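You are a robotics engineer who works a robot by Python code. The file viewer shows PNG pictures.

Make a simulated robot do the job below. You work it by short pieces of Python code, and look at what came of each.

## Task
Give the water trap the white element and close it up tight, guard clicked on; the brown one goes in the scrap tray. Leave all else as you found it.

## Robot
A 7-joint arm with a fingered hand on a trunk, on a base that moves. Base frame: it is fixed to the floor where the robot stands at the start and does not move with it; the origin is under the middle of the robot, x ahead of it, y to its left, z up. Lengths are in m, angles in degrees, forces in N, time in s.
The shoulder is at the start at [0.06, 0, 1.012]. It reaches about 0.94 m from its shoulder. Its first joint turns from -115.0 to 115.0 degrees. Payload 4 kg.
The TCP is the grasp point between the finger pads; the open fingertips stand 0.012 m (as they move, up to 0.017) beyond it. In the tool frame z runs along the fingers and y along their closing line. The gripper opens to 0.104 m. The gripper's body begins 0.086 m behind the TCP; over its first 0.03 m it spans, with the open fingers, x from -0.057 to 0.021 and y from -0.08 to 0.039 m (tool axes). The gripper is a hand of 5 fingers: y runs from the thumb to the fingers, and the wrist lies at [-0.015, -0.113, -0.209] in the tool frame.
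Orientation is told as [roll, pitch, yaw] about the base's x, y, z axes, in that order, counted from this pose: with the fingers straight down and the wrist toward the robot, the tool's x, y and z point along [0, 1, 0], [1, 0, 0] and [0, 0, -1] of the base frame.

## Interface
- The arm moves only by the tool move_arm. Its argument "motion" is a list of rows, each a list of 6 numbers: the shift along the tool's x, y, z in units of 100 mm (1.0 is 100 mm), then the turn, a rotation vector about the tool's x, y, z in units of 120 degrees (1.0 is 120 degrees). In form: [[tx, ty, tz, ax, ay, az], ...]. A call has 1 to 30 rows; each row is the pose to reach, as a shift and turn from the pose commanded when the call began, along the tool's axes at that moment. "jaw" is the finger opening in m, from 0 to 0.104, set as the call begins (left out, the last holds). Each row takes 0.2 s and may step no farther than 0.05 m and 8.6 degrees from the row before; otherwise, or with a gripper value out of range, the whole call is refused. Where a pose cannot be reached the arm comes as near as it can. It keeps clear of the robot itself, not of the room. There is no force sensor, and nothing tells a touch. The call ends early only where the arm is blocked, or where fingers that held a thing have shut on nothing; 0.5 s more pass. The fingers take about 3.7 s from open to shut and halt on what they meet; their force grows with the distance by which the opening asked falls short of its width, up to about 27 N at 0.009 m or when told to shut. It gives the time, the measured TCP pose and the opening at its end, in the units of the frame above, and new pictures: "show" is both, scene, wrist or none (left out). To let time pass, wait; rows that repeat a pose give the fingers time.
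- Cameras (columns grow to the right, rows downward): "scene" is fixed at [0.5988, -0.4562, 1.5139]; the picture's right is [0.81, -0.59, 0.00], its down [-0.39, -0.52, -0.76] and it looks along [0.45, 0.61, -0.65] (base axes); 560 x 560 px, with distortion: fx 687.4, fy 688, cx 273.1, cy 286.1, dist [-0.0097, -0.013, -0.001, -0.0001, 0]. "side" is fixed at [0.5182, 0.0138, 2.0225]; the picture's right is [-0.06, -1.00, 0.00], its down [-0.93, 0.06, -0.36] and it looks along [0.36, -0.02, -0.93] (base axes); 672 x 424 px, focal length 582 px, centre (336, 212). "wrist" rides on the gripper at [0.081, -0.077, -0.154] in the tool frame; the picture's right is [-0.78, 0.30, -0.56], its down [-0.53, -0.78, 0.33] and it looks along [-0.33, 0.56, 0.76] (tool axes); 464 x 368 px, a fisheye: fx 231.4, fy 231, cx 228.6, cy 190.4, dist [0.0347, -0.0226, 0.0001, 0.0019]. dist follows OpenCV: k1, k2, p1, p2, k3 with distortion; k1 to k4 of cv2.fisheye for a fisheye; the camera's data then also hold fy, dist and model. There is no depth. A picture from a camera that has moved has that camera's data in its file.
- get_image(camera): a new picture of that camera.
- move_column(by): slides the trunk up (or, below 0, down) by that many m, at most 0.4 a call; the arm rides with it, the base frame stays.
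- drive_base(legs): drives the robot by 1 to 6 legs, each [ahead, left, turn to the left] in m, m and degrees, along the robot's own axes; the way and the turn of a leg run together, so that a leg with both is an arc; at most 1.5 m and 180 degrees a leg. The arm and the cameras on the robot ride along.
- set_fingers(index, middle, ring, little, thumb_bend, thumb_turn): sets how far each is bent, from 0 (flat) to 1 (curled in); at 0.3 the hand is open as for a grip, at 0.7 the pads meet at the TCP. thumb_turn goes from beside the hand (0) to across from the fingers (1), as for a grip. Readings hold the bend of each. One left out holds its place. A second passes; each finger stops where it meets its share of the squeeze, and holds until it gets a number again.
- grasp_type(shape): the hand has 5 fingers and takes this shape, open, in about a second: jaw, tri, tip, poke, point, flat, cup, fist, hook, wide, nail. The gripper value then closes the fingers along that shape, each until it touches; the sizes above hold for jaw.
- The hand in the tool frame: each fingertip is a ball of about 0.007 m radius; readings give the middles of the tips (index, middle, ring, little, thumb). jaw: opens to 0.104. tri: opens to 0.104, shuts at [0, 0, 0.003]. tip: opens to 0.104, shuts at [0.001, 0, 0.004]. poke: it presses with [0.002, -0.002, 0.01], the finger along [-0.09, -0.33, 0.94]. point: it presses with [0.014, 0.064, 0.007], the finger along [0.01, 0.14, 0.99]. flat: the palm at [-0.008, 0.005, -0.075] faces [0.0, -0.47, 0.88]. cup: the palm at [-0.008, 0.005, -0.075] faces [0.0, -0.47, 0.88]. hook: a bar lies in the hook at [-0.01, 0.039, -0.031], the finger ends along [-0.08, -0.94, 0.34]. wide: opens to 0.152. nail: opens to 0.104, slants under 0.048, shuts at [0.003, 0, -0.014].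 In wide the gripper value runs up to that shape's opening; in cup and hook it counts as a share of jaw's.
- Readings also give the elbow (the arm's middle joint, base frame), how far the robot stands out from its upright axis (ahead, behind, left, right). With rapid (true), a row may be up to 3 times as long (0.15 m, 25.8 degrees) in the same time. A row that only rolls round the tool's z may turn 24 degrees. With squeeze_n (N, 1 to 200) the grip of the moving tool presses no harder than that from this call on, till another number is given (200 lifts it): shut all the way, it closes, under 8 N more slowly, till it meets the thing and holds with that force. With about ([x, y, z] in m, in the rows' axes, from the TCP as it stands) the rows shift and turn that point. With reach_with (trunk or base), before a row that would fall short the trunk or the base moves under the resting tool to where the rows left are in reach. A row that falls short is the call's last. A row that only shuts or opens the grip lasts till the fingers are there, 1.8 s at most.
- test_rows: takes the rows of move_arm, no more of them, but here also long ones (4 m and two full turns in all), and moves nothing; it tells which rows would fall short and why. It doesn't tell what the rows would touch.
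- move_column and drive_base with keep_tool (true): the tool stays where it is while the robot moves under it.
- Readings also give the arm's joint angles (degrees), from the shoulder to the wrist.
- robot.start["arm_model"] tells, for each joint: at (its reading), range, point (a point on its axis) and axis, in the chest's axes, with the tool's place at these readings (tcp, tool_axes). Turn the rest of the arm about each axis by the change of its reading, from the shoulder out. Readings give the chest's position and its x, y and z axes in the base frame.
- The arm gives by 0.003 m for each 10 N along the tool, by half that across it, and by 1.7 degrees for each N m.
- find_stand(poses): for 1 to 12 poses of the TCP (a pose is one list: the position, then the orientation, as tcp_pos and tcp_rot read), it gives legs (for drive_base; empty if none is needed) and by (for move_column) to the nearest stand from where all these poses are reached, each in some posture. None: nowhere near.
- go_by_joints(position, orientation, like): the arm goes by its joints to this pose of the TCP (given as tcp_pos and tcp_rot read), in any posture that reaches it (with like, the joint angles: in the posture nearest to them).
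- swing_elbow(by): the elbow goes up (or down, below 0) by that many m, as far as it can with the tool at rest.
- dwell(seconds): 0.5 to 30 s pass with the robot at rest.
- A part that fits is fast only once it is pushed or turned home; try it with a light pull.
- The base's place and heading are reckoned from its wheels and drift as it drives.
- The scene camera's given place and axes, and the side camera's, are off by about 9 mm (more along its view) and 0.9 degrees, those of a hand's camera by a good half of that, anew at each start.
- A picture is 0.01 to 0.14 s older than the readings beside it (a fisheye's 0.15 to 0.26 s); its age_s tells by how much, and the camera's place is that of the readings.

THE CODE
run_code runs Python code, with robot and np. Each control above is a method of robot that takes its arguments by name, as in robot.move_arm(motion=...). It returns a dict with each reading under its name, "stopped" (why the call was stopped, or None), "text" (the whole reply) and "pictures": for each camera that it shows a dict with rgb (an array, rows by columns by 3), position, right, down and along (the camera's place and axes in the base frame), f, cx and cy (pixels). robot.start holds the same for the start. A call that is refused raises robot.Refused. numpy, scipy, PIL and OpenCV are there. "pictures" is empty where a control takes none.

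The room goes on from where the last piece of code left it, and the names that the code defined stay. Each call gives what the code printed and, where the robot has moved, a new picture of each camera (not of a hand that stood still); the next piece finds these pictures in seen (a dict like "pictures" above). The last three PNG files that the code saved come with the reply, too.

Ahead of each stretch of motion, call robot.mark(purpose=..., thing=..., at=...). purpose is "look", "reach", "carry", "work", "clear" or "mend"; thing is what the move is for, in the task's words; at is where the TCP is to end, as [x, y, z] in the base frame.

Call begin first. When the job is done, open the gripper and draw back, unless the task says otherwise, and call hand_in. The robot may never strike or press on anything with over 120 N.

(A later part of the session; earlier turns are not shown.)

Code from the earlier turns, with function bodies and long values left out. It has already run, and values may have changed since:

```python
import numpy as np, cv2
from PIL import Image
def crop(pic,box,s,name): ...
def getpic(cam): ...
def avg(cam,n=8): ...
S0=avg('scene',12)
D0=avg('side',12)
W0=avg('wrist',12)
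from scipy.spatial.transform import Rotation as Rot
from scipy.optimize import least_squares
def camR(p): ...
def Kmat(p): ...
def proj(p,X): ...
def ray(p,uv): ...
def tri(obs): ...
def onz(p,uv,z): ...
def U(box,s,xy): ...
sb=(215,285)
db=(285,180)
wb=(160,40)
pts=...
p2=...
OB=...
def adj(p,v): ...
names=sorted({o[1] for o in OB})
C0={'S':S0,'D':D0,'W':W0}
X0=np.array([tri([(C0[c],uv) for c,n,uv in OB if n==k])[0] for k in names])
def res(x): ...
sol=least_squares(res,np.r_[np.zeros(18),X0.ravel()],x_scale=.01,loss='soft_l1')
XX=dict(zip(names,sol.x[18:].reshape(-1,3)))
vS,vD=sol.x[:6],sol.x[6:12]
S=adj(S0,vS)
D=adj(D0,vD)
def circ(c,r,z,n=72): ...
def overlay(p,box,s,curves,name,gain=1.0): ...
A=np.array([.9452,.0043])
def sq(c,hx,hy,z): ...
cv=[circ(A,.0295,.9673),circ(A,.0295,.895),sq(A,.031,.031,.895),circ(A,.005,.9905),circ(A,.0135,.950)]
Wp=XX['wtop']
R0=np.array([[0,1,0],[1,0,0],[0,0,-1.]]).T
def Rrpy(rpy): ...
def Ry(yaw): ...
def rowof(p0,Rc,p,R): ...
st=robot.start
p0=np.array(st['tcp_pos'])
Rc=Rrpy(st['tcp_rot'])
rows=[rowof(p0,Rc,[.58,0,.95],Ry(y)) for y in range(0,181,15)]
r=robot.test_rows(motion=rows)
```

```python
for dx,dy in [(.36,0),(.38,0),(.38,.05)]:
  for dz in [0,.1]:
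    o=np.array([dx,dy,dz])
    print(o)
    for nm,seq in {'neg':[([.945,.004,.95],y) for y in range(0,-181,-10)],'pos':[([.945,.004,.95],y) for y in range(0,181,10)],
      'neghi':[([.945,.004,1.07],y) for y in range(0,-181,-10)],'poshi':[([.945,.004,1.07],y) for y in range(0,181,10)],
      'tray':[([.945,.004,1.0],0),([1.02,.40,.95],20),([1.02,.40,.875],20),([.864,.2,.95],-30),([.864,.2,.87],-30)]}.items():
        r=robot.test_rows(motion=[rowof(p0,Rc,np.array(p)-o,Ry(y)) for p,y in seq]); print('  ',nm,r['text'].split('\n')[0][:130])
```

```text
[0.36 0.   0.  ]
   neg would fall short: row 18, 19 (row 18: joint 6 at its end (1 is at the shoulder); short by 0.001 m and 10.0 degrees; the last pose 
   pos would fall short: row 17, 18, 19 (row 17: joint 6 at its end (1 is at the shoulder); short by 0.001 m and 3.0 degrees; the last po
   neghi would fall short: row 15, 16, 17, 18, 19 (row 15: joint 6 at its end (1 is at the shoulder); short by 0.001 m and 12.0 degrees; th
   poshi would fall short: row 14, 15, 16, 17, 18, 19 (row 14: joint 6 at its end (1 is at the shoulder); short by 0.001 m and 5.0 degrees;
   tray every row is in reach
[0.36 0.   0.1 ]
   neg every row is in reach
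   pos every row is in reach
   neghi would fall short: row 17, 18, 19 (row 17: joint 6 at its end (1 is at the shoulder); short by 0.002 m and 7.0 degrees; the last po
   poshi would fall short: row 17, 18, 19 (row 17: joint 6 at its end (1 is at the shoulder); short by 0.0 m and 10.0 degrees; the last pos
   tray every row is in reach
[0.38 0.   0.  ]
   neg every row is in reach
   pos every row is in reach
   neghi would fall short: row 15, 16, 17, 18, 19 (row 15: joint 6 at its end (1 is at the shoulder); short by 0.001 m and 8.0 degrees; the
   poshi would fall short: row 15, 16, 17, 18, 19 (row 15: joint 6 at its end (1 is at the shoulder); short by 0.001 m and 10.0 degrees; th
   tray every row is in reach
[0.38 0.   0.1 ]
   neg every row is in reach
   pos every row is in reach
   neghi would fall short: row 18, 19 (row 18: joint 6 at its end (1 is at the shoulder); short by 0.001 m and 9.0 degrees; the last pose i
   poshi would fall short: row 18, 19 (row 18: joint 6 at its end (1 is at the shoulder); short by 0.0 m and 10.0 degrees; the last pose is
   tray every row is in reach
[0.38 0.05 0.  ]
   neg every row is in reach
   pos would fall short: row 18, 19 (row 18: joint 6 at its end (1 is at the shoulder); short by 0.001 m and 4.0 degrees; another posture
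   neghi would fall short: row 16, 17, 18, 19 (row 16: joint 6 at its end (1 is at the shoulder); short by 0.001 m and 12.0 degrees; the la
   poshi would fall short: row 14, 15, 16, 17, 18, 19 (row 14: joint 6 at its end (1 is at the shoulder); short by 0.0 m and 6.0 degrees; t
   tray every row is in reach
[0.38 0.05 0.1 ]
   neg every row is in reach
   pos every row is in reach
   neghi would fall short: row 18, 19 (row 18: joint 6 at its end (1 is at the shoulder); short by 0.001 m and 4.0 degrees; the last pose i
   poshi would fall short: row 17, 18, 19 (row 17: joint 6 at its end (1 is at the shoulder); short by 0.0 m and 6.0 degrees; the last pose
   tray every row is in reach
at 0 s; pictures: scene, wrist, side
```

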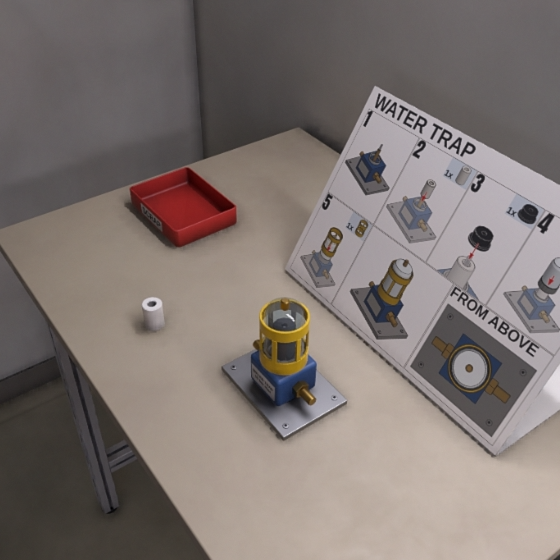

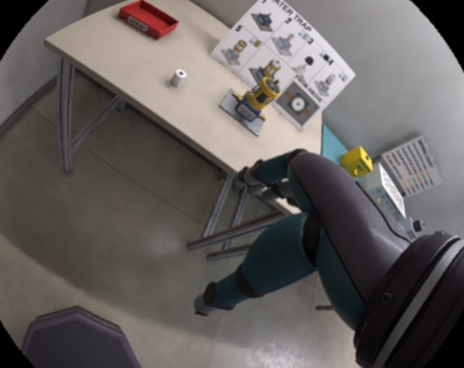

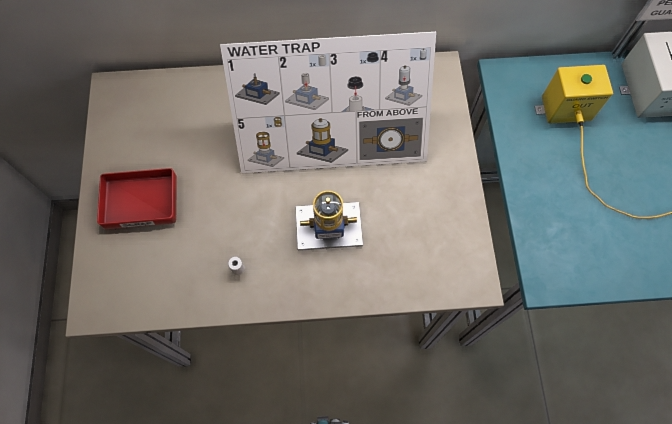

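```python
robot.mark(purpose='reach',thing='guard of the water trap',at=[0.848,0.044,1.079])
r=robot.drive_base(legs=[[0.37,0,0]]); print(r['text'])
last=r
```

```text
time: 2.6
tcp_pos: [0.8509, 0.0439, 1.0782]
tcp_rot: [-0.1, 0.0, -0.1]
finger_gap: 0.1038
shape: jaw
bend: [0.3, 0.3, 0.3, 0.3, 0.3, 0.97]
fingertips: [[0.0063, 0.0576, 0.0033], [-0.0103, 0.0592, 0.0041], [-0.0276, 0.0589, 0.0001], [-0.0437, 0.0569, -0.0191], [-0.0009, -0.0592, 0.0026]]
joint angles: [-30.3, -6.6, -22.9, 107.9, -10.0, 41.7, 12.0]
elbow: [0.3967, -0.0214, 1.3584]
trunk travel left (down, up): [-0.592, 0.398]
robot x, y, heading: [0.374, 0.0025, 0.2]
stands out: [0.555, 0.276, 0.276, 0.276]
chest position: [0.3748, 0.0026, 1.0135]
chest axes: [[1.0, -0.0025, -0.0008], [0.0025, 1.0, -0.0007], [0.0008, 0.0007, 1.0]]
at 3 s; pictures: scene, wrist, side
```

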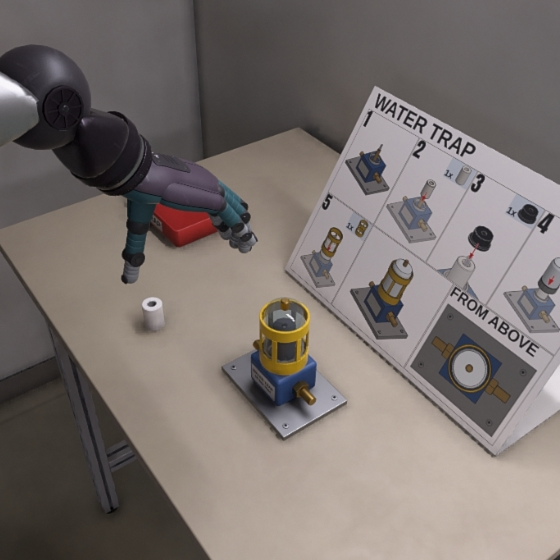

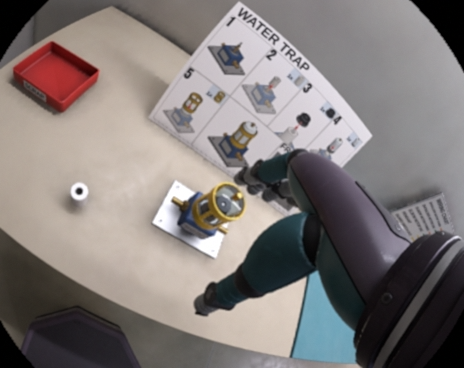

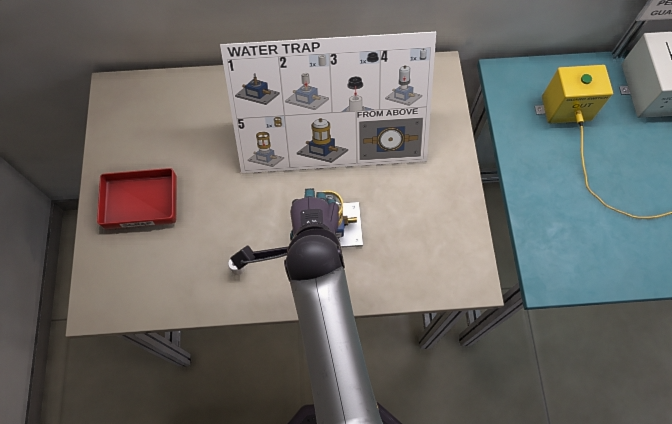

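```python
def pose(r): return np.array(r['tcp_pos']),Rrpy(r['tcp_rot'])
def tips(r):
    p,R=pose(r); return p+np.array(r['fingertips'])@R.T
S1=avg('scene',6);W1=avg('wrist',6);D1=avg('side',6); r1=last
T=tips(last)
overlay(adj(S1,vS),(100,150,290,300),6,[t[None] for t in T],'a.png',1.5)
overlay(W1,(140,130,330,330),5,[t[None] for t in T]+[circ(A,.0295,.9673)]+[XX[k][None] for k in ['nip','scrNL','scrNR','cNL','cNR']],'b.png',1.3)
p,R=pose(last)
overlay(adj(D1,vD),(210,170,380,300),6,[t[None] for t in T]+[W1['position'][None],(p+R@np.array([-.015,-.113,-.209]))[None]],'c.png',1.5)
print({a:b for a,b in W1.items() if a!='rgb'})
print(R.T@(W1['position']-p),R.T@camR(W1))
p,R=pose(robot.start);print(R.T@(W0['position']-p),R.T@camR(W0))
```

```text
{'position': array([0.7757, 0.1247, 1.2338]), 'right': array([ 0.295 , -0.776 ,  0.5575]), 'down': array([-0.7782, -0.5336, -0.3309]), 'along': array([ 0.5544, -0.3363, -0.7613]), 'f': 231.4, 'cx': 228.6, 'cy': 190.4, 'fy': 231.0, 'dist': array([ 0.0347, -0.0226,  0.0001,  0.0019]), 'model': 'fisheye', 'age_s': 0.223}
[ 0.0804 -0.0753 -0.1557] [[-0.7764 -0.5344 -0.334 ]
 [ 0.2963 -0.7773  0.5549]
 [-0.5562  0.3319  0.7619]]
[ 0.081  -0.0766 -0.1554] [[-0.7755 -0.5359 -0.3337]
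 [ 0.298  -0.7767  0.5548]
 [-0.5565  0.3308  0.7621]]
at 3 s; pictures: a.png, b.png, c.png
```

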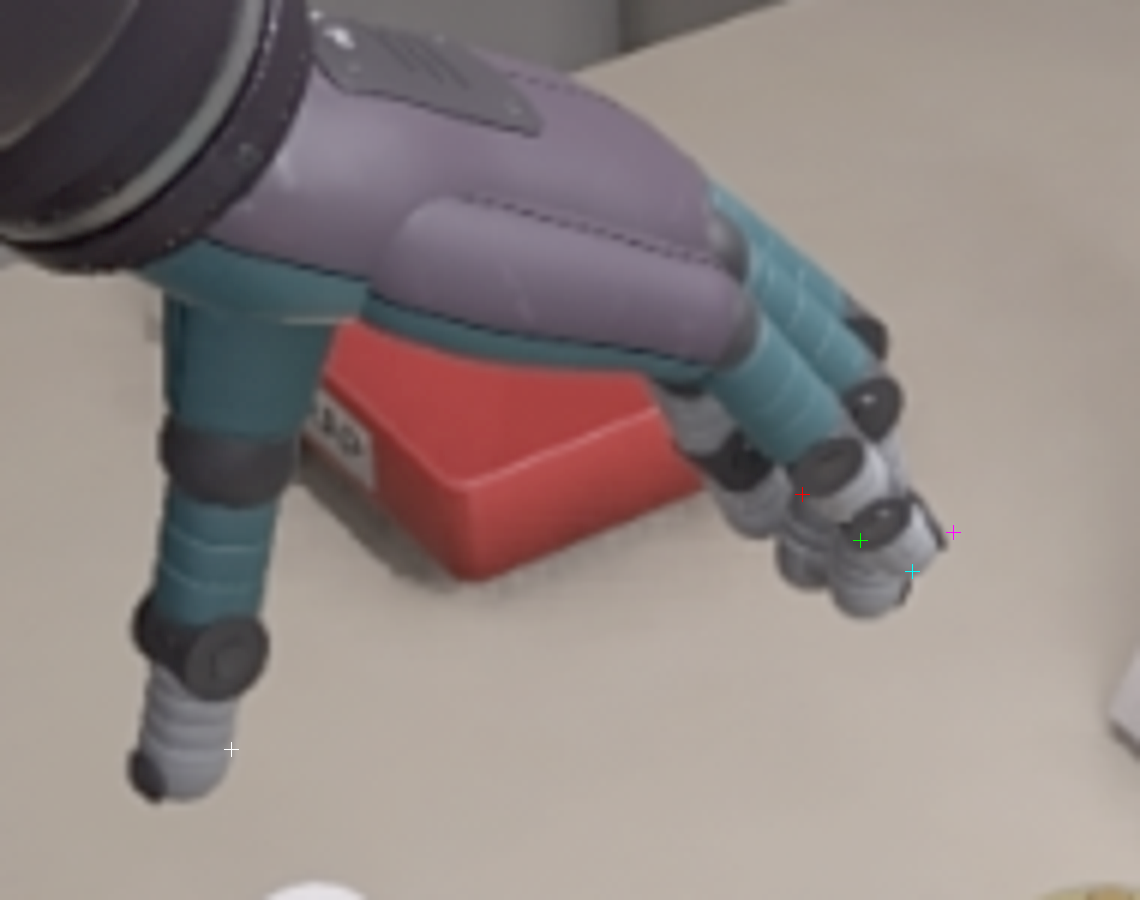

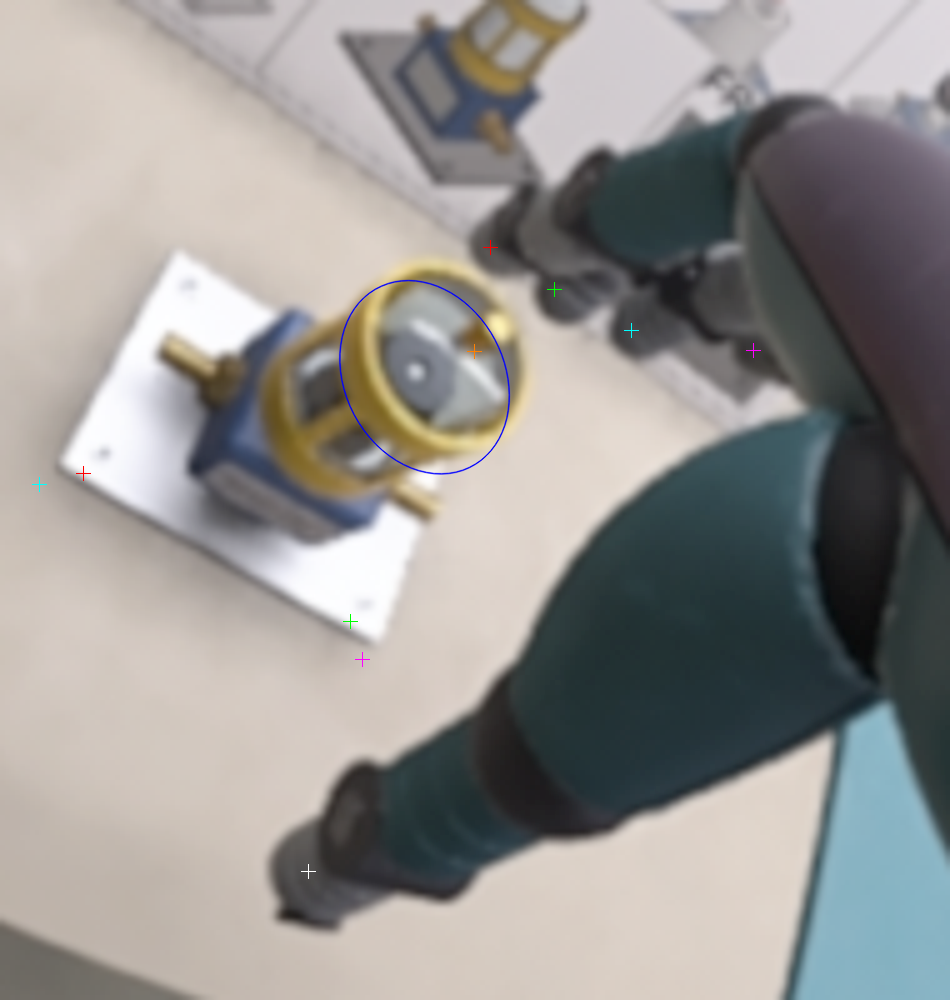

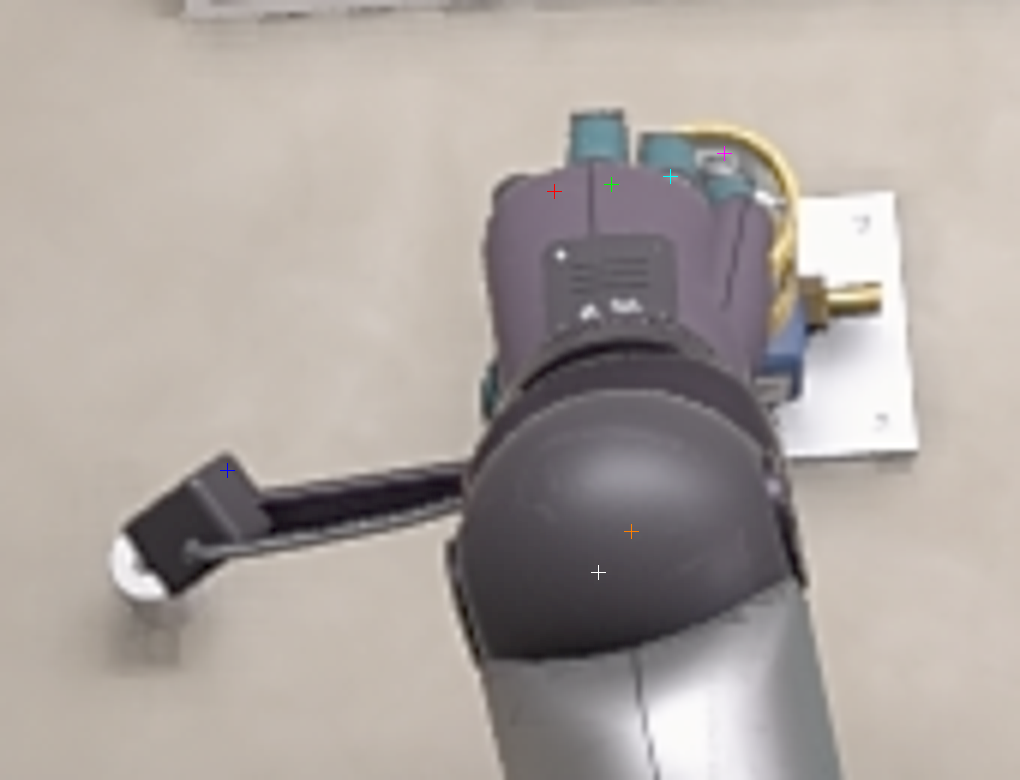

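```python
crop(W1,(0,20,170,220),6,'a.png');crop(W1,(145,170,260,265),9,'b.png');crop(W1,(190,0,400,170),5,'c.png')
```

```text
at 3 s; pictures: a.png, b.png, c.png
```

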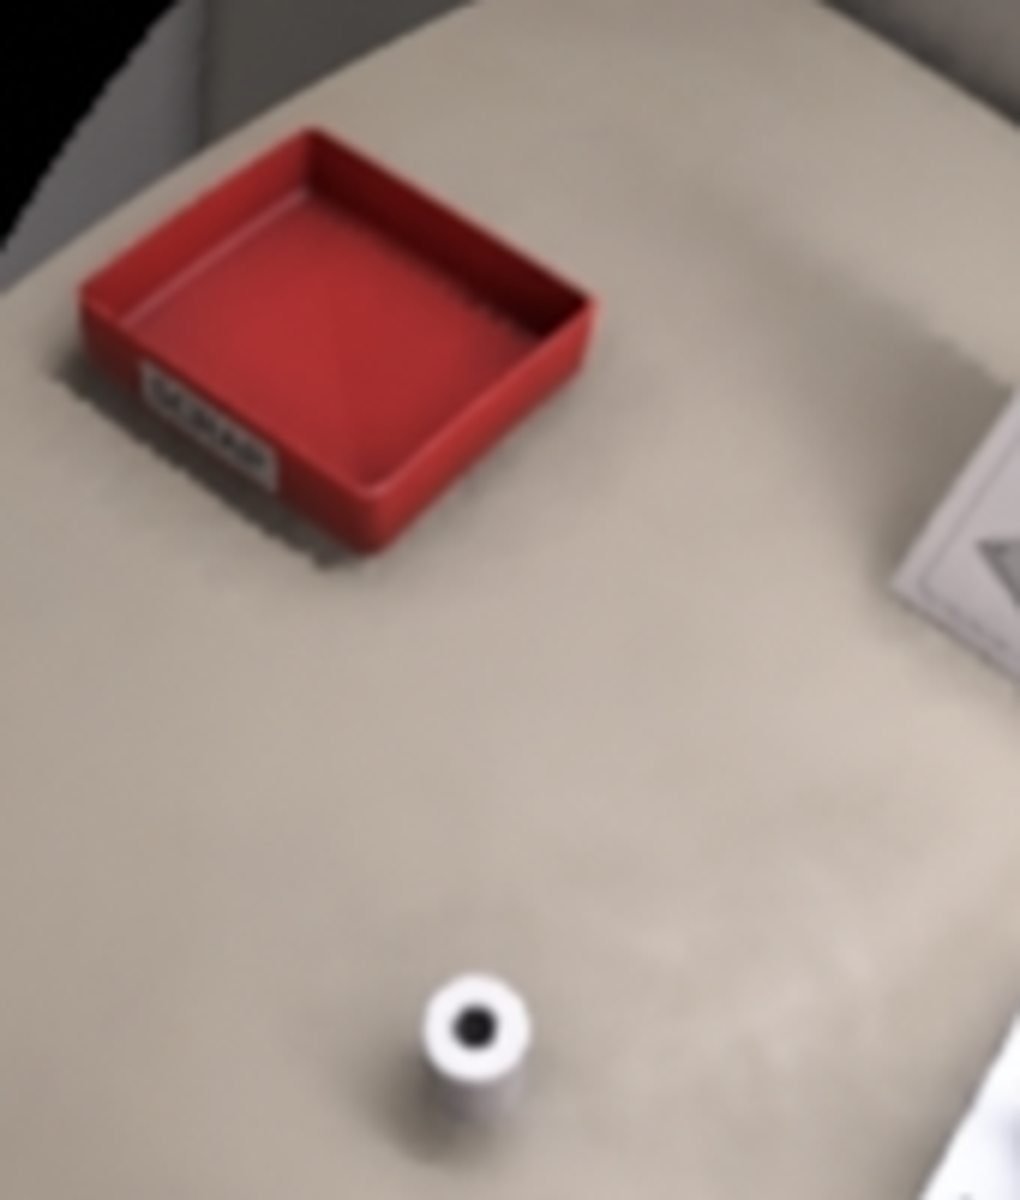

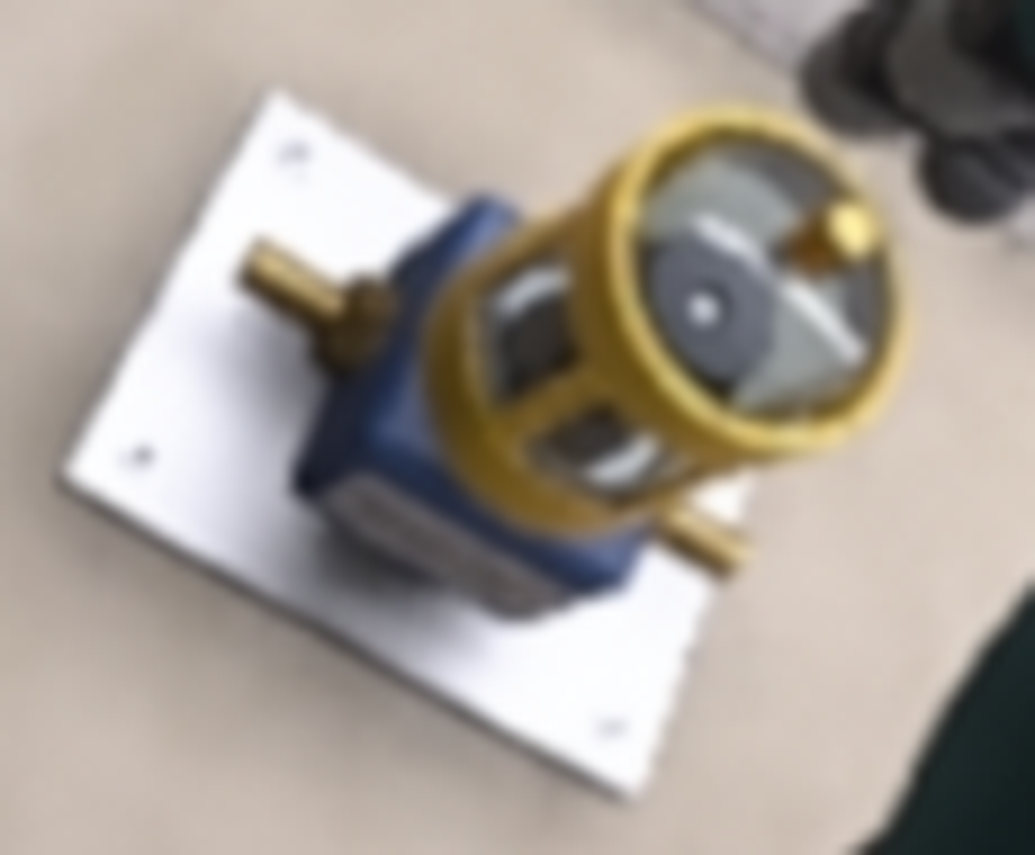

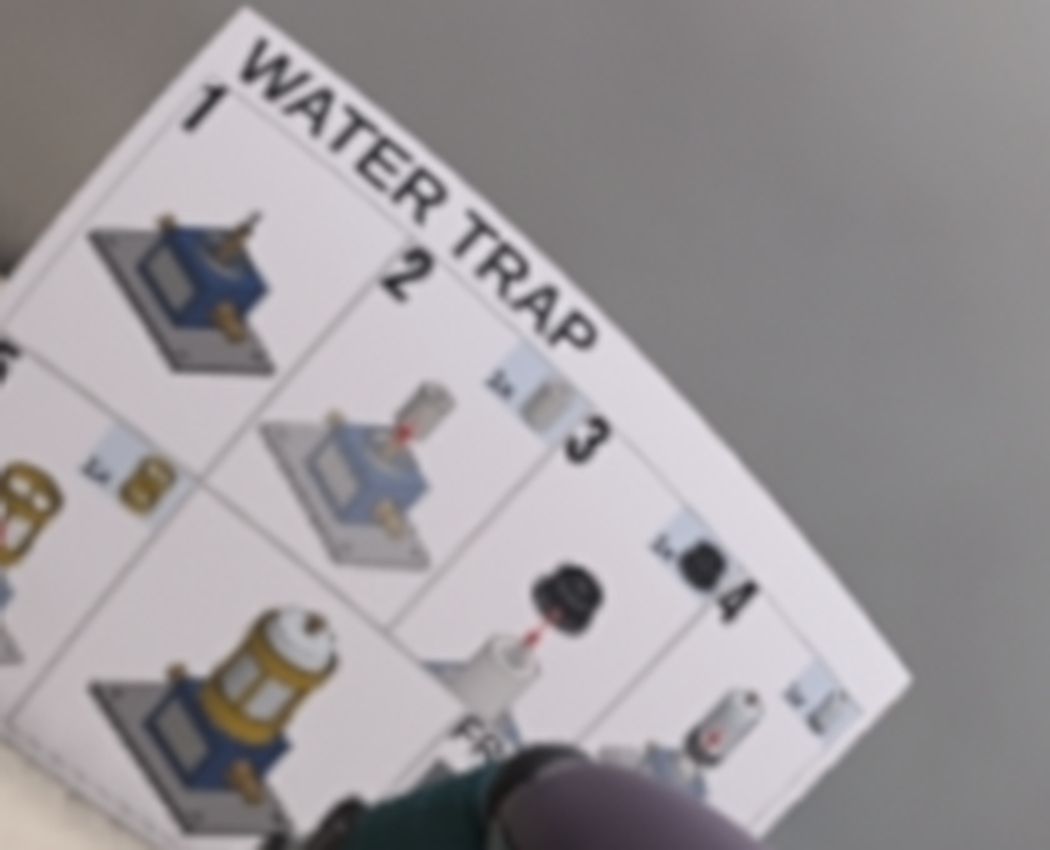

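```python
OB=[(('W0' if c=='W' else c),n,uv) for c,n,uv in OB]
def addob(c,box,s,d):
    for k,xy in d.items(): OB.append((c,k,U(box,s,xy)))
addob('W1',(0,20),6,{'wtop':(476,1027),'trNL':(79,295),'trFL':(311,124),'trFR':(599,299),'trNR':(375,495),'bBL':(889,583)})
addob('W1',(145,170),9,{'scrNL':(139,457),'scrNR':(609,726),'scrFL':(293,154),'cNL':(60,473),'cNR':(634,796),'cFL':(274,87),'nip':(850,226),'gtop':(757,280)})
addob('W1',(190,0),5,{'bTL':(245,4),'bTR':(914,678)})
addob('D',db,11,{'scrFL':(177,340),'cFL':(118,290)})
FR={'W0':(W0,robot.start),'W1':(W1,r1)}
# hand observations: (cam, frame, tool point, uv, sigma)
HO=[]
def addh(c,f,box,s,d,sig=0.8):
    for i,xy in d.items(): HO.append((c,f,np.array(FR[f][1]['fingertips'][i]),U(box,s,xy),sig))
addh('S','W1',(100,150),6,{0:(756,500),1:(812,551),2:(866,580),4:(184,758)})
addh('W1','W1',(140,130),5,{0:(499,247),1:(564,295),2:(637,331),4:(318,874)})
Rw_nom=Rot.from_matrix([pose(r)[1].T@camR(w) for w,r in FR.values()]).mean().as_matrix()
tw_nom=np.array([.081,-.077,-.154])
GROUPS=[['tFL','tNL'],['trNL','trFL','trFR','trNR'],['scrNL','scrNR','scrFR','scrFL'],['cNL','cNR','cFR','cFL'],['bTL','bTR'],['bBL','bBR']]
def toolpose(f):
    w,r=FR[f]; p,R=pose(r)
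    R2=camR(w)@Rw_nom.T; p2=w['position']-R2@tw_nom
    return (p+p2)/2,Rot.from_matrix([R,R2]).mean().as_matrix()
def wcam(w,p,R,vW):
    q=dict(w); q['position']=p+R@(tw_nom+vW[:3]); M=R@Rot.from_rotvec(vW[3:]).as_matrix()@Rw_nom
    q['right'],q['down'],q['along']=M.T; return q
def bundle(verbose=True):
    global vS,vD,vW,XX,PO,A,sol
    names=sorted({o[1] for o in OB}); fr=list(FR); nf=len(fr); TP={f:toolpose(f) for f in fr}
    cam0={'S':S0,'D':D0,**{f:FR[f][0] for f in fr}}
    X0=np.array([XX[k] if k in XX else tri([(cam0[c],uv) for c,n,uv in OB if n==k])[0] for k in names])
    byc={c:[(n,uv) for cc,n,uv in OB if cc==c] for c in cam0}
    def unpack(x):
        C={'S':adj(S0,x[:6]),'D':adj(D0,x[6:12])};PO={}
        for i,f in enumerate(fr):
            v=x[18+6*i:24+6*i]; PO[f]=(TP[f][0]+v[:3],Rot.from_rotvec(v[3:]).as_matrix()@TP[f][1]); C[f]=wcam(FR[f][0],*PO[f],x[12:18])
        return C,PO,dict(zip(names,x[18+6*nf:].reshape(-1,3)))
    def res(x):
        C,PO,X=unpack(x); r=[]
        for c,f,t,uv,sg in HO: r+=list((proj(C[c],PO[f][0]+PO[f][1]@t)[0]-uv)/sg)
        for c,l in byc.items():
            if l: r+=list(((proj(C[c],[X[n] for n,_ in l])-np.array([u for _,u in l]))/.4).ravel())
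        for i,s in enumerate([.012,.012,.003]): r+=list(x[6*i:6*i+3]/s)+list(x[6*i+3:6*i+6]/np.radians([.7,.7,.3][i]))
        for i,f in enumerate(fr):
            sg=[.01,.01,.0007,.002,.002,.01] if f=='W0' else [.0006]*3+[.0015]*3
            r+=list(x[18+6*i:24+6*i]/sg)
        for g in GROUPS:
            for n in g[1:]: r.append((X[n][2]-X[g[0]][2])/.0004)
        m=np.mean([X[k] for k in GROUPS[2]],0)
        for k in ['nip','gtop','stud']:
            if k in X: r+=list((X[k][:2]-m[:2])/.0003)
        return np.array(r)
    sol=least_squares(res,np.r_[np.zeros(18+6*nf),X0.ravel()],x_scale=.01,loss='soft_l1')
    C,PO,XX=unpack(sol.x); vS,vD,vW=sol.x[:6],sol.x[6:12],sol.x[12:18]
    A=np.mean([XX[k][:2] for k in ['nip','gtop']+GROUPS[2]],0)
    if verbose:
        print(sol.cost);print(sol.x[:18+6*nf].reshape(-1,6)); print('hand res',sol.fun[:2*len(HO)].round(1))
        cov=np.linalg.inv(sol.jac.T@sol.jac); sd=np.sqrt(np.diag(cov))[18+6*nf:].reshape(-1,3)
        for k,s in zip(names,sd): print(k,XX[k],s)
        print('A',A)
bundle()
```

```text
42.52385866194237
[[ 0.0013 -0.0081  0.0038 -0.0079 -0.0061  0.0146]
 [-0.0071  0.0063 -0.0023 -0.002  -0.0138 -0.0144]
 [ 0.0001  0.0016 -0.0011  0.0008  0.0034 -0.001 ]
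 [ 0.0087  0.0021 -0.      0.0001  0.0003 -0.0061]
 [-0.     -0.      0.      0.0002  0.0001  0.0001]]
hand res [-0.2  0.6  0.2 -0.4 -0.2  0.1 -0.2  0.3  0.   0.3 -0.2 -1.2  0.6  0.1
  0.  -0.2]
bBL [1.0974 0.1893 0.8442] [0.002  0.0018 0.0022]
bBR [ 1.0962 -0.2288  0.8442] [0.0023 0.0019 0.0022]
bTL [1.2444 0.1882 1.1057] [0.0026 0.002  0.0014]
bTR [ 1.2444 -0.2295  1.1057] [0.0028 0.0023 0.0014]
cFL [1.0063 0.0709 0.8475] [0.0015 0.0012 0.0018]
cFR [ 1.0053 -0.0667  0.8476] [0.0015 0.0013 0.0018]
cNL [0.9073 0.0714 0.8475] [0.0011 0.001  0.0018]
cNR [ 0.9071 -0.0669  0.8475] [0.0012 0.0011 0.0018]
dot [ 1.1267 -0.1458  0.9012] [0.0022 0.0017 0.0021]
fa1 [ 1.1024 -0.2142  0.859 ] [0.0023 0.0019 0.0024]
fa2 [ 1.1507 -0.2143  0.9423] [0.0025 0.002  0.002 ]
gtop [0.9559 0.0023 0.966 ] [0.0011 0.0009 0.0012]
nip [0.956  0.0022 0.9899] [0.0011 0.001  0.0012]
scrFL [0.9939 0.0602 0.8496] [0.0013 0.0011 0.0018]
scrFR [ 0.9939 -0.0552  0.8495] [0.0013 0.0012 0.0018]
scrNL [0.9181 0.0597 0.8496] [0.001  0.001  0.0018]
scrNR [ 0.9178 -0.0556  0.8495] [0.0011 0.0011 0.0018]
tFL [1.3937 0.5453 0.8422] [0.0048 0.0044 0.0035]
tNL [0.7608 0.545  0.8422] [0.0025 0.0036 0.0035]
trFL [1.1011 0.4899 0.8755] [0.0029 0.0032 0.0025]
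trFR [1.1043 0.3353 0.8758] [0.0026 0.0024 0.0025]
trNL [0.9855 0.4856 0.8757] [0.0024 0.0031 0.0025]
trNR [0.9895 0.3317 0.8757] [0.002  0.0023 0.0025]
wtop [0.8761 0.1991 0.8802] [0.0012 0.0013 0.0018]
A [0.9559 0.0022]
at 3 s; pictures: none, as the robot has not moved
```

```python
from scipy.spatial.transform import Slerp
cmd={'p':toolpose('W1')[0].copy(),'R':Ry(0),'yaw':0.0}
LOG=[]
def send(poses,**kw):
    """poses: list of (p,R) absolute"""
    global last
    for i in range(0,len(poses),30):
        ch=poses[i:i+30]
        rows=[[float(a) for a in rowof(cmd['p'],cmd['R'],p,R)] for p,R in ch]
        r=robot.move_arm(motion=rows,**kw); last=r
        cmd['p'],cmd['R']=np.array(ch[-1][0],float),ch[-1][1]
        p,R=pose(r); e=(p-cmd['p'])*1000; er=Rot.from_matrix(R@cmd['R'].T).as_rotvec(degrees=True)
        LOG.append((cmd['p'].copy(),cmd['R'].copy(),r))
        print('t',r['time'],'tcp',p,r['tcp_rot'],'err mm',e.round(1),'deg',er.round(1),'gap',r['finger_gap'],'stopped',r['stopped'])
        if r['stopped'] or 'short' in r['text']:
            print(r['text']); return r
    return r
def ease(n):
    t=np.arange(1,n+1)/n
    return t if n<3 else 0.5*t+0.5*(1-np.cos(np.pi*t))/2
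def path(wps,v=0.035,w=7.5,rnd=0.03,start=None):
    """wps: [x,y,z,yaw] list; corners rounded; v m/row, w deg/row peak"""
    P=[np.r_[cmd['p'],cmd['yaw']] if start is None else np.array(start,float)]+[np.array(a,float) for a in wps]
    pts=[P[0]]
    for i in range(1,len(P)-1):
        l1=np.linalg.norm((P[i]-P[i-1])[:3]);l2=np.linalg.norm((P[i+1]-P[i])[:3])
        a=P[i]+(P[i-1]-P[i])*min(.5,rnd/max(l1,1e-9)); b=P[i]+(P[i+1]-P[i])*min(.5,rnd/max(l2,1e-9))
        for t in np.linspace(0,1,12): pts.append((1-t)**2*a+2*t*(1-t)*P[i]+t*t*b)
    pts.append(P[-1]); pts=np.array(pts); d=np.diff(pts,axis=0)
    s=np.r_[0,np.cumsum(np.maximum(np.linalg.norm(d[:,:3],axis=1)/v,np.abs(d[:,3])/w)+1e-9)]
    n=max(1,int(np.ceil(s[-1]*1.29)))
    return np.array([np.interp(ease(n)*s[-1],s,pts[:,k]) for k in range(4)]).T
def go(wps,v=0.035,w=8.0,rnd=0.03,hold=0,**kw):
    Q=list(path(wps,v,w,rnd)); Q+= [Q[-1]]*hold
    r=send([(q[:3],Ry(q[3])) for q in Q],**kw); cmd['yaw']=Q[-1][3]; return r
def grip(jaw,n=1,**kw):
    r=send([(cmd['p'],cmd['R'])]*n,jaw=jaw,**kw); print(' tips',r['fingertips'],'bend',r['bend']); return r
def tcp_for(c,z,yaw,off=(-.002,0)):
    p=np.array([c[0],c[1],z])-Ry(yaw)@np.array([off[0],off[1],0]); return [p[0],p[1],z,yaw]
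tg=tcp_for(A,1.005,-37)
robot.mark(purpose='reach',thing='guard of the water trap',at=tcp_for(A,.963,-37)[:3])
r=robot.grasp_type(shape='tri');print(r['fingertips'],r['bend'],r['tcp_pos'])
go([[tg[0]-.01,tg[1],1.045,-33],tg])
print(last['text'])
```

```text
[[0.009, 0.0584, 0.0028], [-0.0087, 0.059, 0.0035], [-0.0247, -0.0073, -0.0532], [-0.0371, -0.0088, -0.0546], [-0.0009, -0.0592, 0.0026]] [0.31, 0.3, 0.93, 0.92, 0.3, 0.97] [0.8509, 0.0439, 1.0784]
t 6.3 tcp [0.9559 0.0029 1.0063] [0.1, -0.1, -36.8] err mm [-1.2 -0.9  1.3] deg [ 0.  -0.1  0.2] gap 0.1021 stopped None
time: 6.3
tcp_pos: [0.9559, 0.0029, 1.0063]
tcp_rot: [0.1, -0.1, -36.8]
finger_gap: 0.1021
shape: tri
bend: [0.31, 0.3, 0.95, 0.96, 0.3, 0.97]
fingertips: [[0.009, 0.0584, 0.0028], [-0.0087, 0.059, 0.0035], [-0.0248, -0.0066, -0.0554], [-0.0367, -0.0087, -0.0624], [-0.0004, -0.0602, 0.0017]]
joint angles: [-29.0, 18.2, -26.0, 95.4, -24.6, 42.3, 57.5]
elbow: [0.53, 0.0557, 1.3456]
joints allow a turn about the tool's z of: [100.0, -170.0]
trunk travel left (down, up): [-0.592, 0.398]
robot x, y, heading: [0.3743, 0.0025, 0.2]
stands out: [0.646, 0.276, 0.276, 0.276]
chest position: [0.3751, 0.0028, 1.0121]
chest axes: [[1.0, -0.0025, -0.0012], [0.0025, 1.0, -0.0008], [0.0012, 0.0008, 1.0]]
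at 6 s; pictures: scene, wrist, side
```

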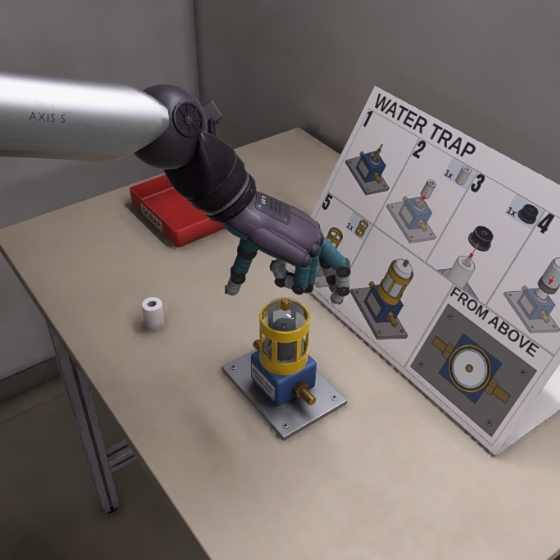

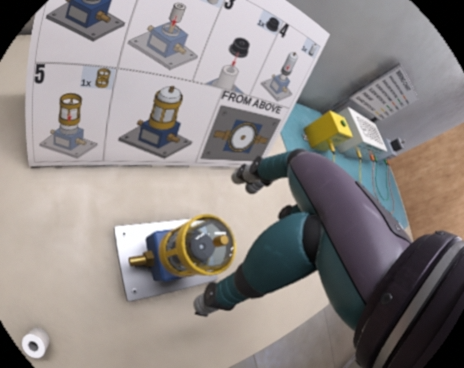

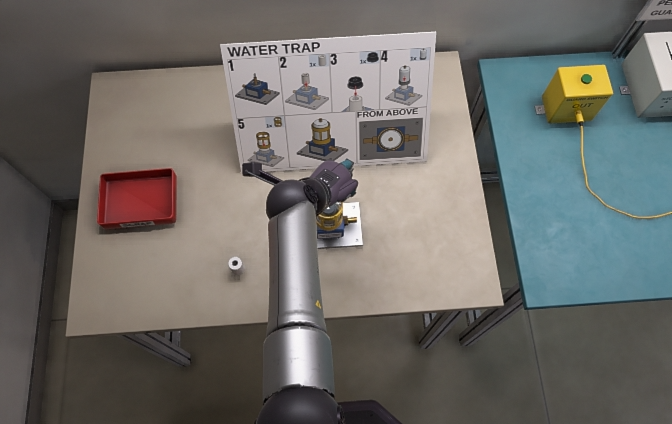

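```python
def snap(n=5):
    global Sx,Wx,Dx
    Sx=adj(avg('scene',n),vS);Dx=adj(avg('side',n),vD);w=avg('wrist',n)
    FRt=(w,last); FR['_']=FRt; p,R=toolpose('_'); del FR['_']
    Wx=wcam(w,p,R,vW); Wx['raw']=w; Wx['tp']=(p,R); return FRt
FR['W2']=snap()
T=tips(last)
overlay(Sx,(210,220,370,350),7,[t[None] for t in T],'a.png',1.5)
overlay(Wx,(105,145,285,325),6,[t[None] for t in T]+[circ(A,.0295,.966)]+[XX[k][None] for k in ['nip','scrNL','scrFL','cNL','cFL']],'b.png',1.3)
overlay(Wx,(0,0,340,368),4,[XX[k][None] for k in ['wtop','bBL','bTR','dot','fa2']],'c.png')
```

```text
at 6 s; pictures: a.png, b.png, c.png
```

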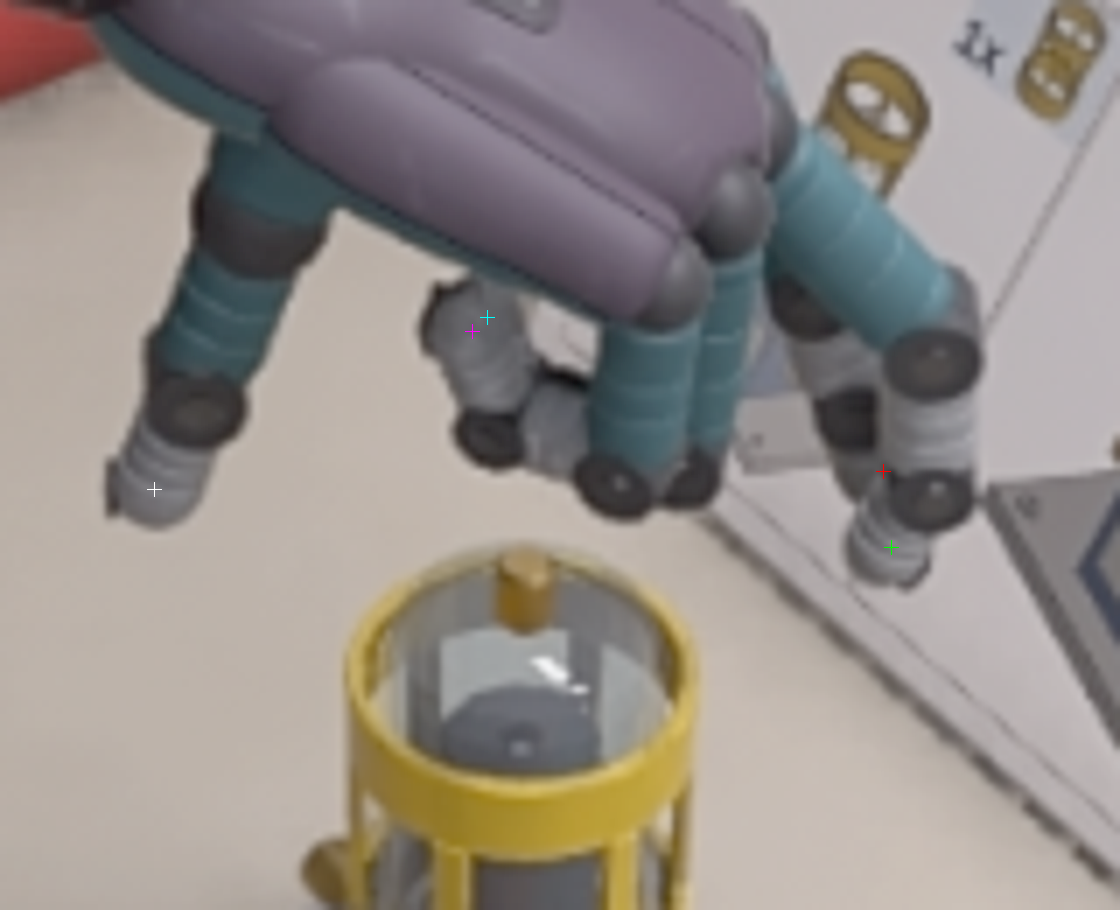

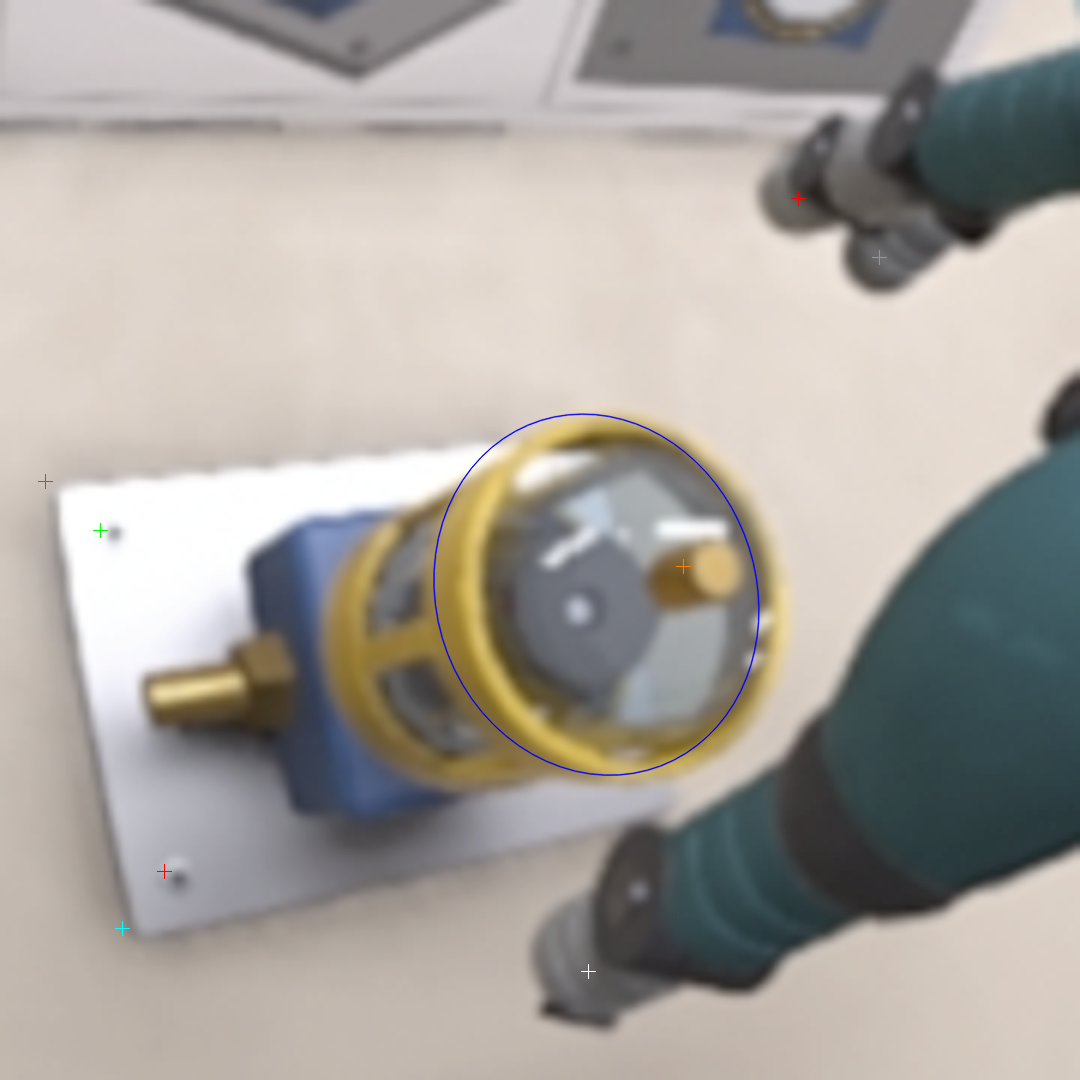

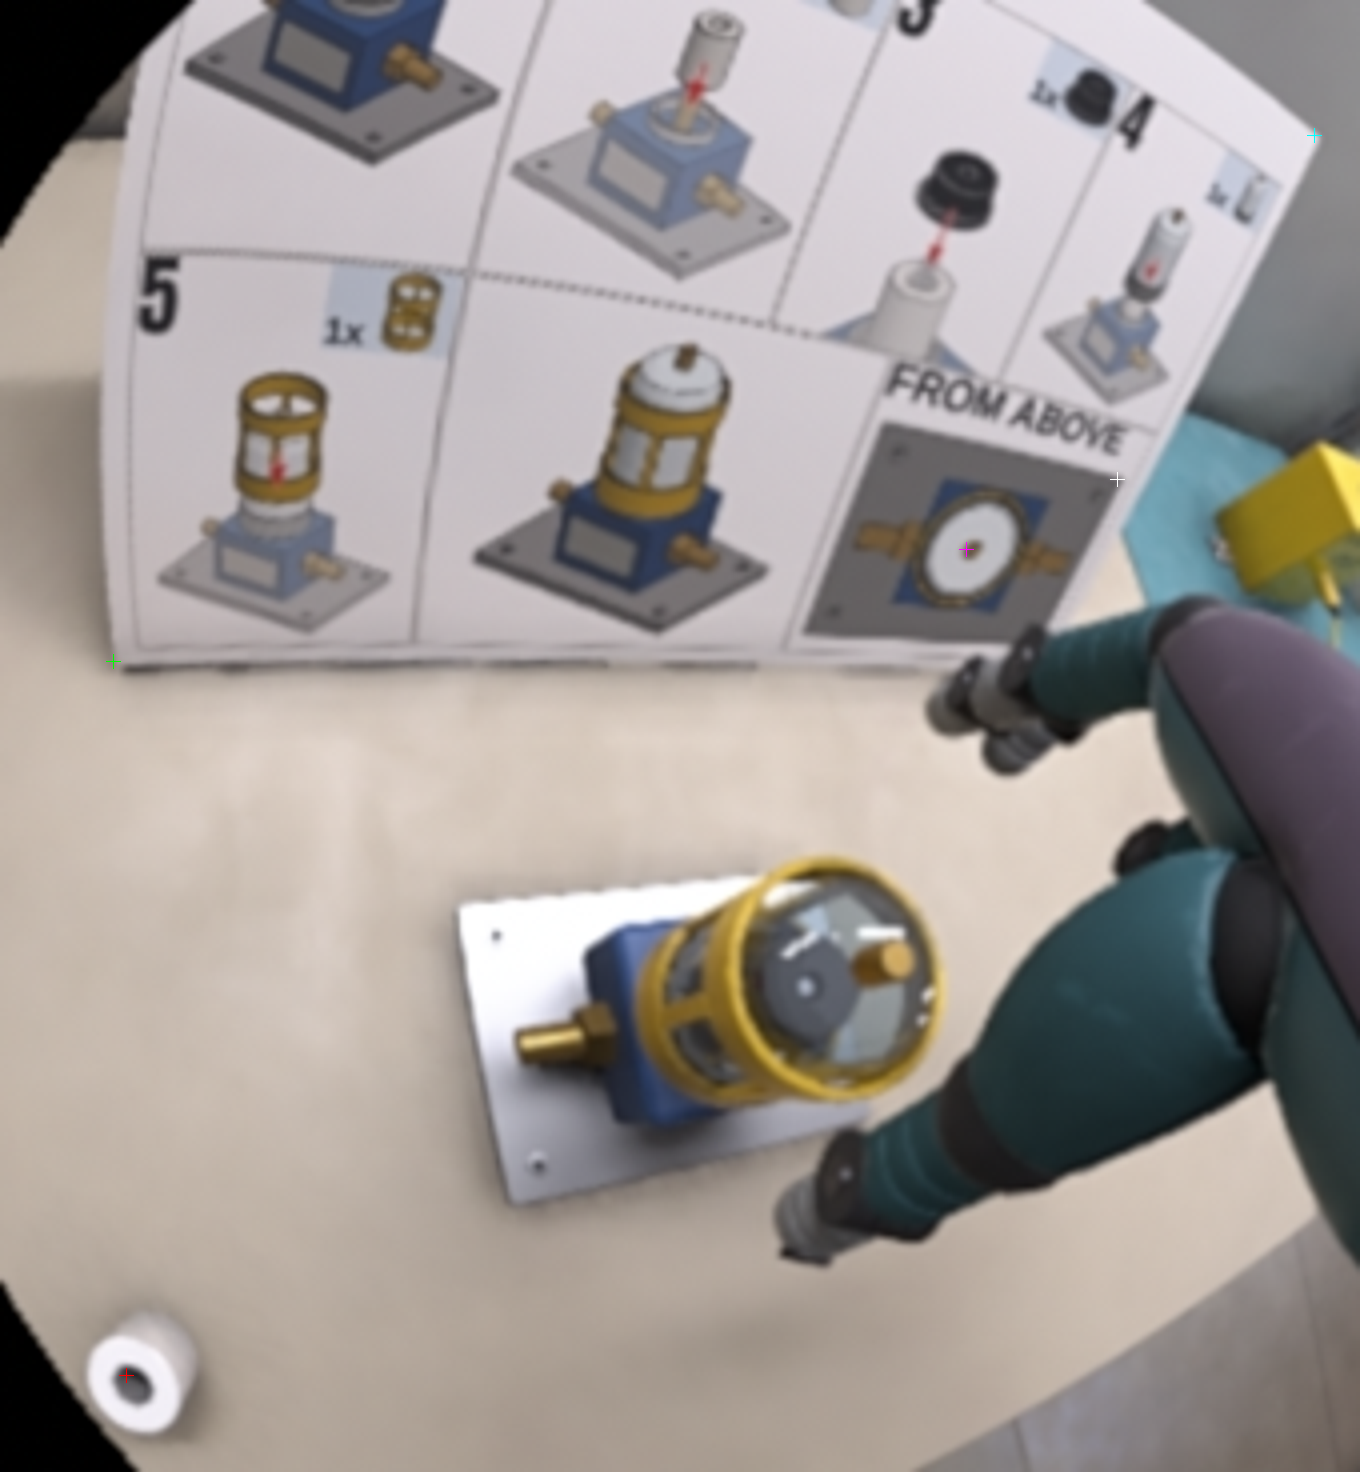

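```python
addob('W2',(105,145),6,{'scrNL':(178,877),'scrFL':(113,532),'cFL':(58,487),'cNL':(137,940),'nip':(716,569)})
addob('W2',(0,0),4,{'wtop':(133,1384),'bBL':(116,667),'bTR':(1322,137),'dot':(972,549),'fa2':(1123,479)})
addh('S','W2',(210,220),7,{1:(886,549),4:(157,487)})
addh('W2','W2',(105,145),6,{0:(798,196),1:(880,257),4:(583,957)})
bundle()
def refresh():
    global Sx,Dx,Wx
    for q,b,v in((Sx,S0,vS),(Dx,D0,vD)):
        a=adj(b,v)
        for k in('position','right','down','along'): q[k]=a[k]
    w=Wx['raw'];tp=Wx['tp'];Wx=wcam(w,*tp,vW);Wx['raw']=w;Wx['tp']=tp
refresh()
overlay(Wx,(105,145,285,325),6,[t[None] for t in T]+[circ(A,.0295,XX['gtop'][2])]+[XX[k][None] for k in ['nip','scrNL','scrFL','cNL','cFL']],'b.png',1.3)
print(toolpose('W2')[0]-cmd['p'])
```

```text
56.05117293570109
[[ 0.0023 -0.0088  0.0038 -0.0071 -0.0055  0.0159]
 [-0.0055  0.0049 -0.0036 -0.0022 -0.0126 -0.0137]
 [ 0.0001  0.0014 -0.001  -0.0001  0.0026 -0.0003]
 [ 0.0095  0.0009  0.0001  0.0006  0.0002 -0.006 ]
 [-0.0006 -0.0011  0.0008 -0.0002  0.0007  0.0002]
 [ 0.0005  0.0011 -0.0014 -0.0003 -0.0006 -0.0006]]
hand res [-0.2  0.8  0.2 -0.2 -0.2  0.4 -0.4  0.6 -0.2  0.2 -0.4 -1.3  0.4 -0.
 -0.  -0.3  1.4 -0.3  0.2  0.4  0.  -0.6 -0.1 -1.   1.2  1.5]
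bBL [1.095  0.1874 0.8466] [0.0017 0.0018 0.0022]
bBR [ 1.0946 -0.2293  0.8466] [0.0018 0.002  0.0022]
bTL [1.242  0.1865 1.1072] [0.0022 0.002  0.0015]
bTR [ 1.242  -0.2299  1.1072] [0.0022 0.0023 0.0015]
cFL [1.0047 0.0694 0.8499] [0.0011 0.0014 0.0017]
cFR [ 1.0039 -0.0678  0.8499] [0.0012 0.0015 0.0017]
cNL [0.9059 0.07   0.8499] [0.001  0.0014 0.0017]
cNR [ 0.9061 -0.068   0.8499] [0.001  0.0014 0.0017]
dot [ 1.1253 -0.1464  0.903 ] [0.0015 0.0018 0.0018]
fa1 [ 1.1008 -0.2147  0.8612] [0.0019 0.0019 0.0024]
fa2 [ 1.1492 -0.2147  0.9441] [0.0017 0.0019 0.0018]
gtop [0.9549 0.0011 0.9677] [0.0009 0.0013 0.0013]
nip [0.9549 0.0008 0.9923] [0.0008 0.0013 0.0014]
scrFL [0.993  0.0587 0.8516] [0.001  0.0014 0.0017]
scrFR [ 0.9927 -0.0563  0.8517] [0.0011 0.0015 0.0017]
scrNL [0.9171 0.0584 0.8517] [0.0009 0.0014 0.0017]
scrNR [ 0.9168 -0.0567  0.8516] [0.0009 0.0014 0.0017]
tFL [1.3898 0.542  0.8451] [0.0043 0.004  0.0032]
tNL [0.7598 0.5414 0.8451] [0.0024 0.0035 0.0032]
trFL [1.0986 0.4865 0.8784] [0.0026 0.003  0.0024]
trFR [1.1019 0.3326 0.8787] [0.0023 0.0024 0.0023]
trNL [0.9835 0.4822 0.8785] [0.0023 0.0031 0.0023]
trNR [0.9876 0.3289 0.8785] [0.0019 0.0023 0.0023]
wtop [0.8751 0.1974 0.8824] [0.0011 0.0016 0.0017]
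A [0.9549 0.001 ]
[-0.0005 -0.0012  0.0016]
at 6 s; pictures: b.png
```

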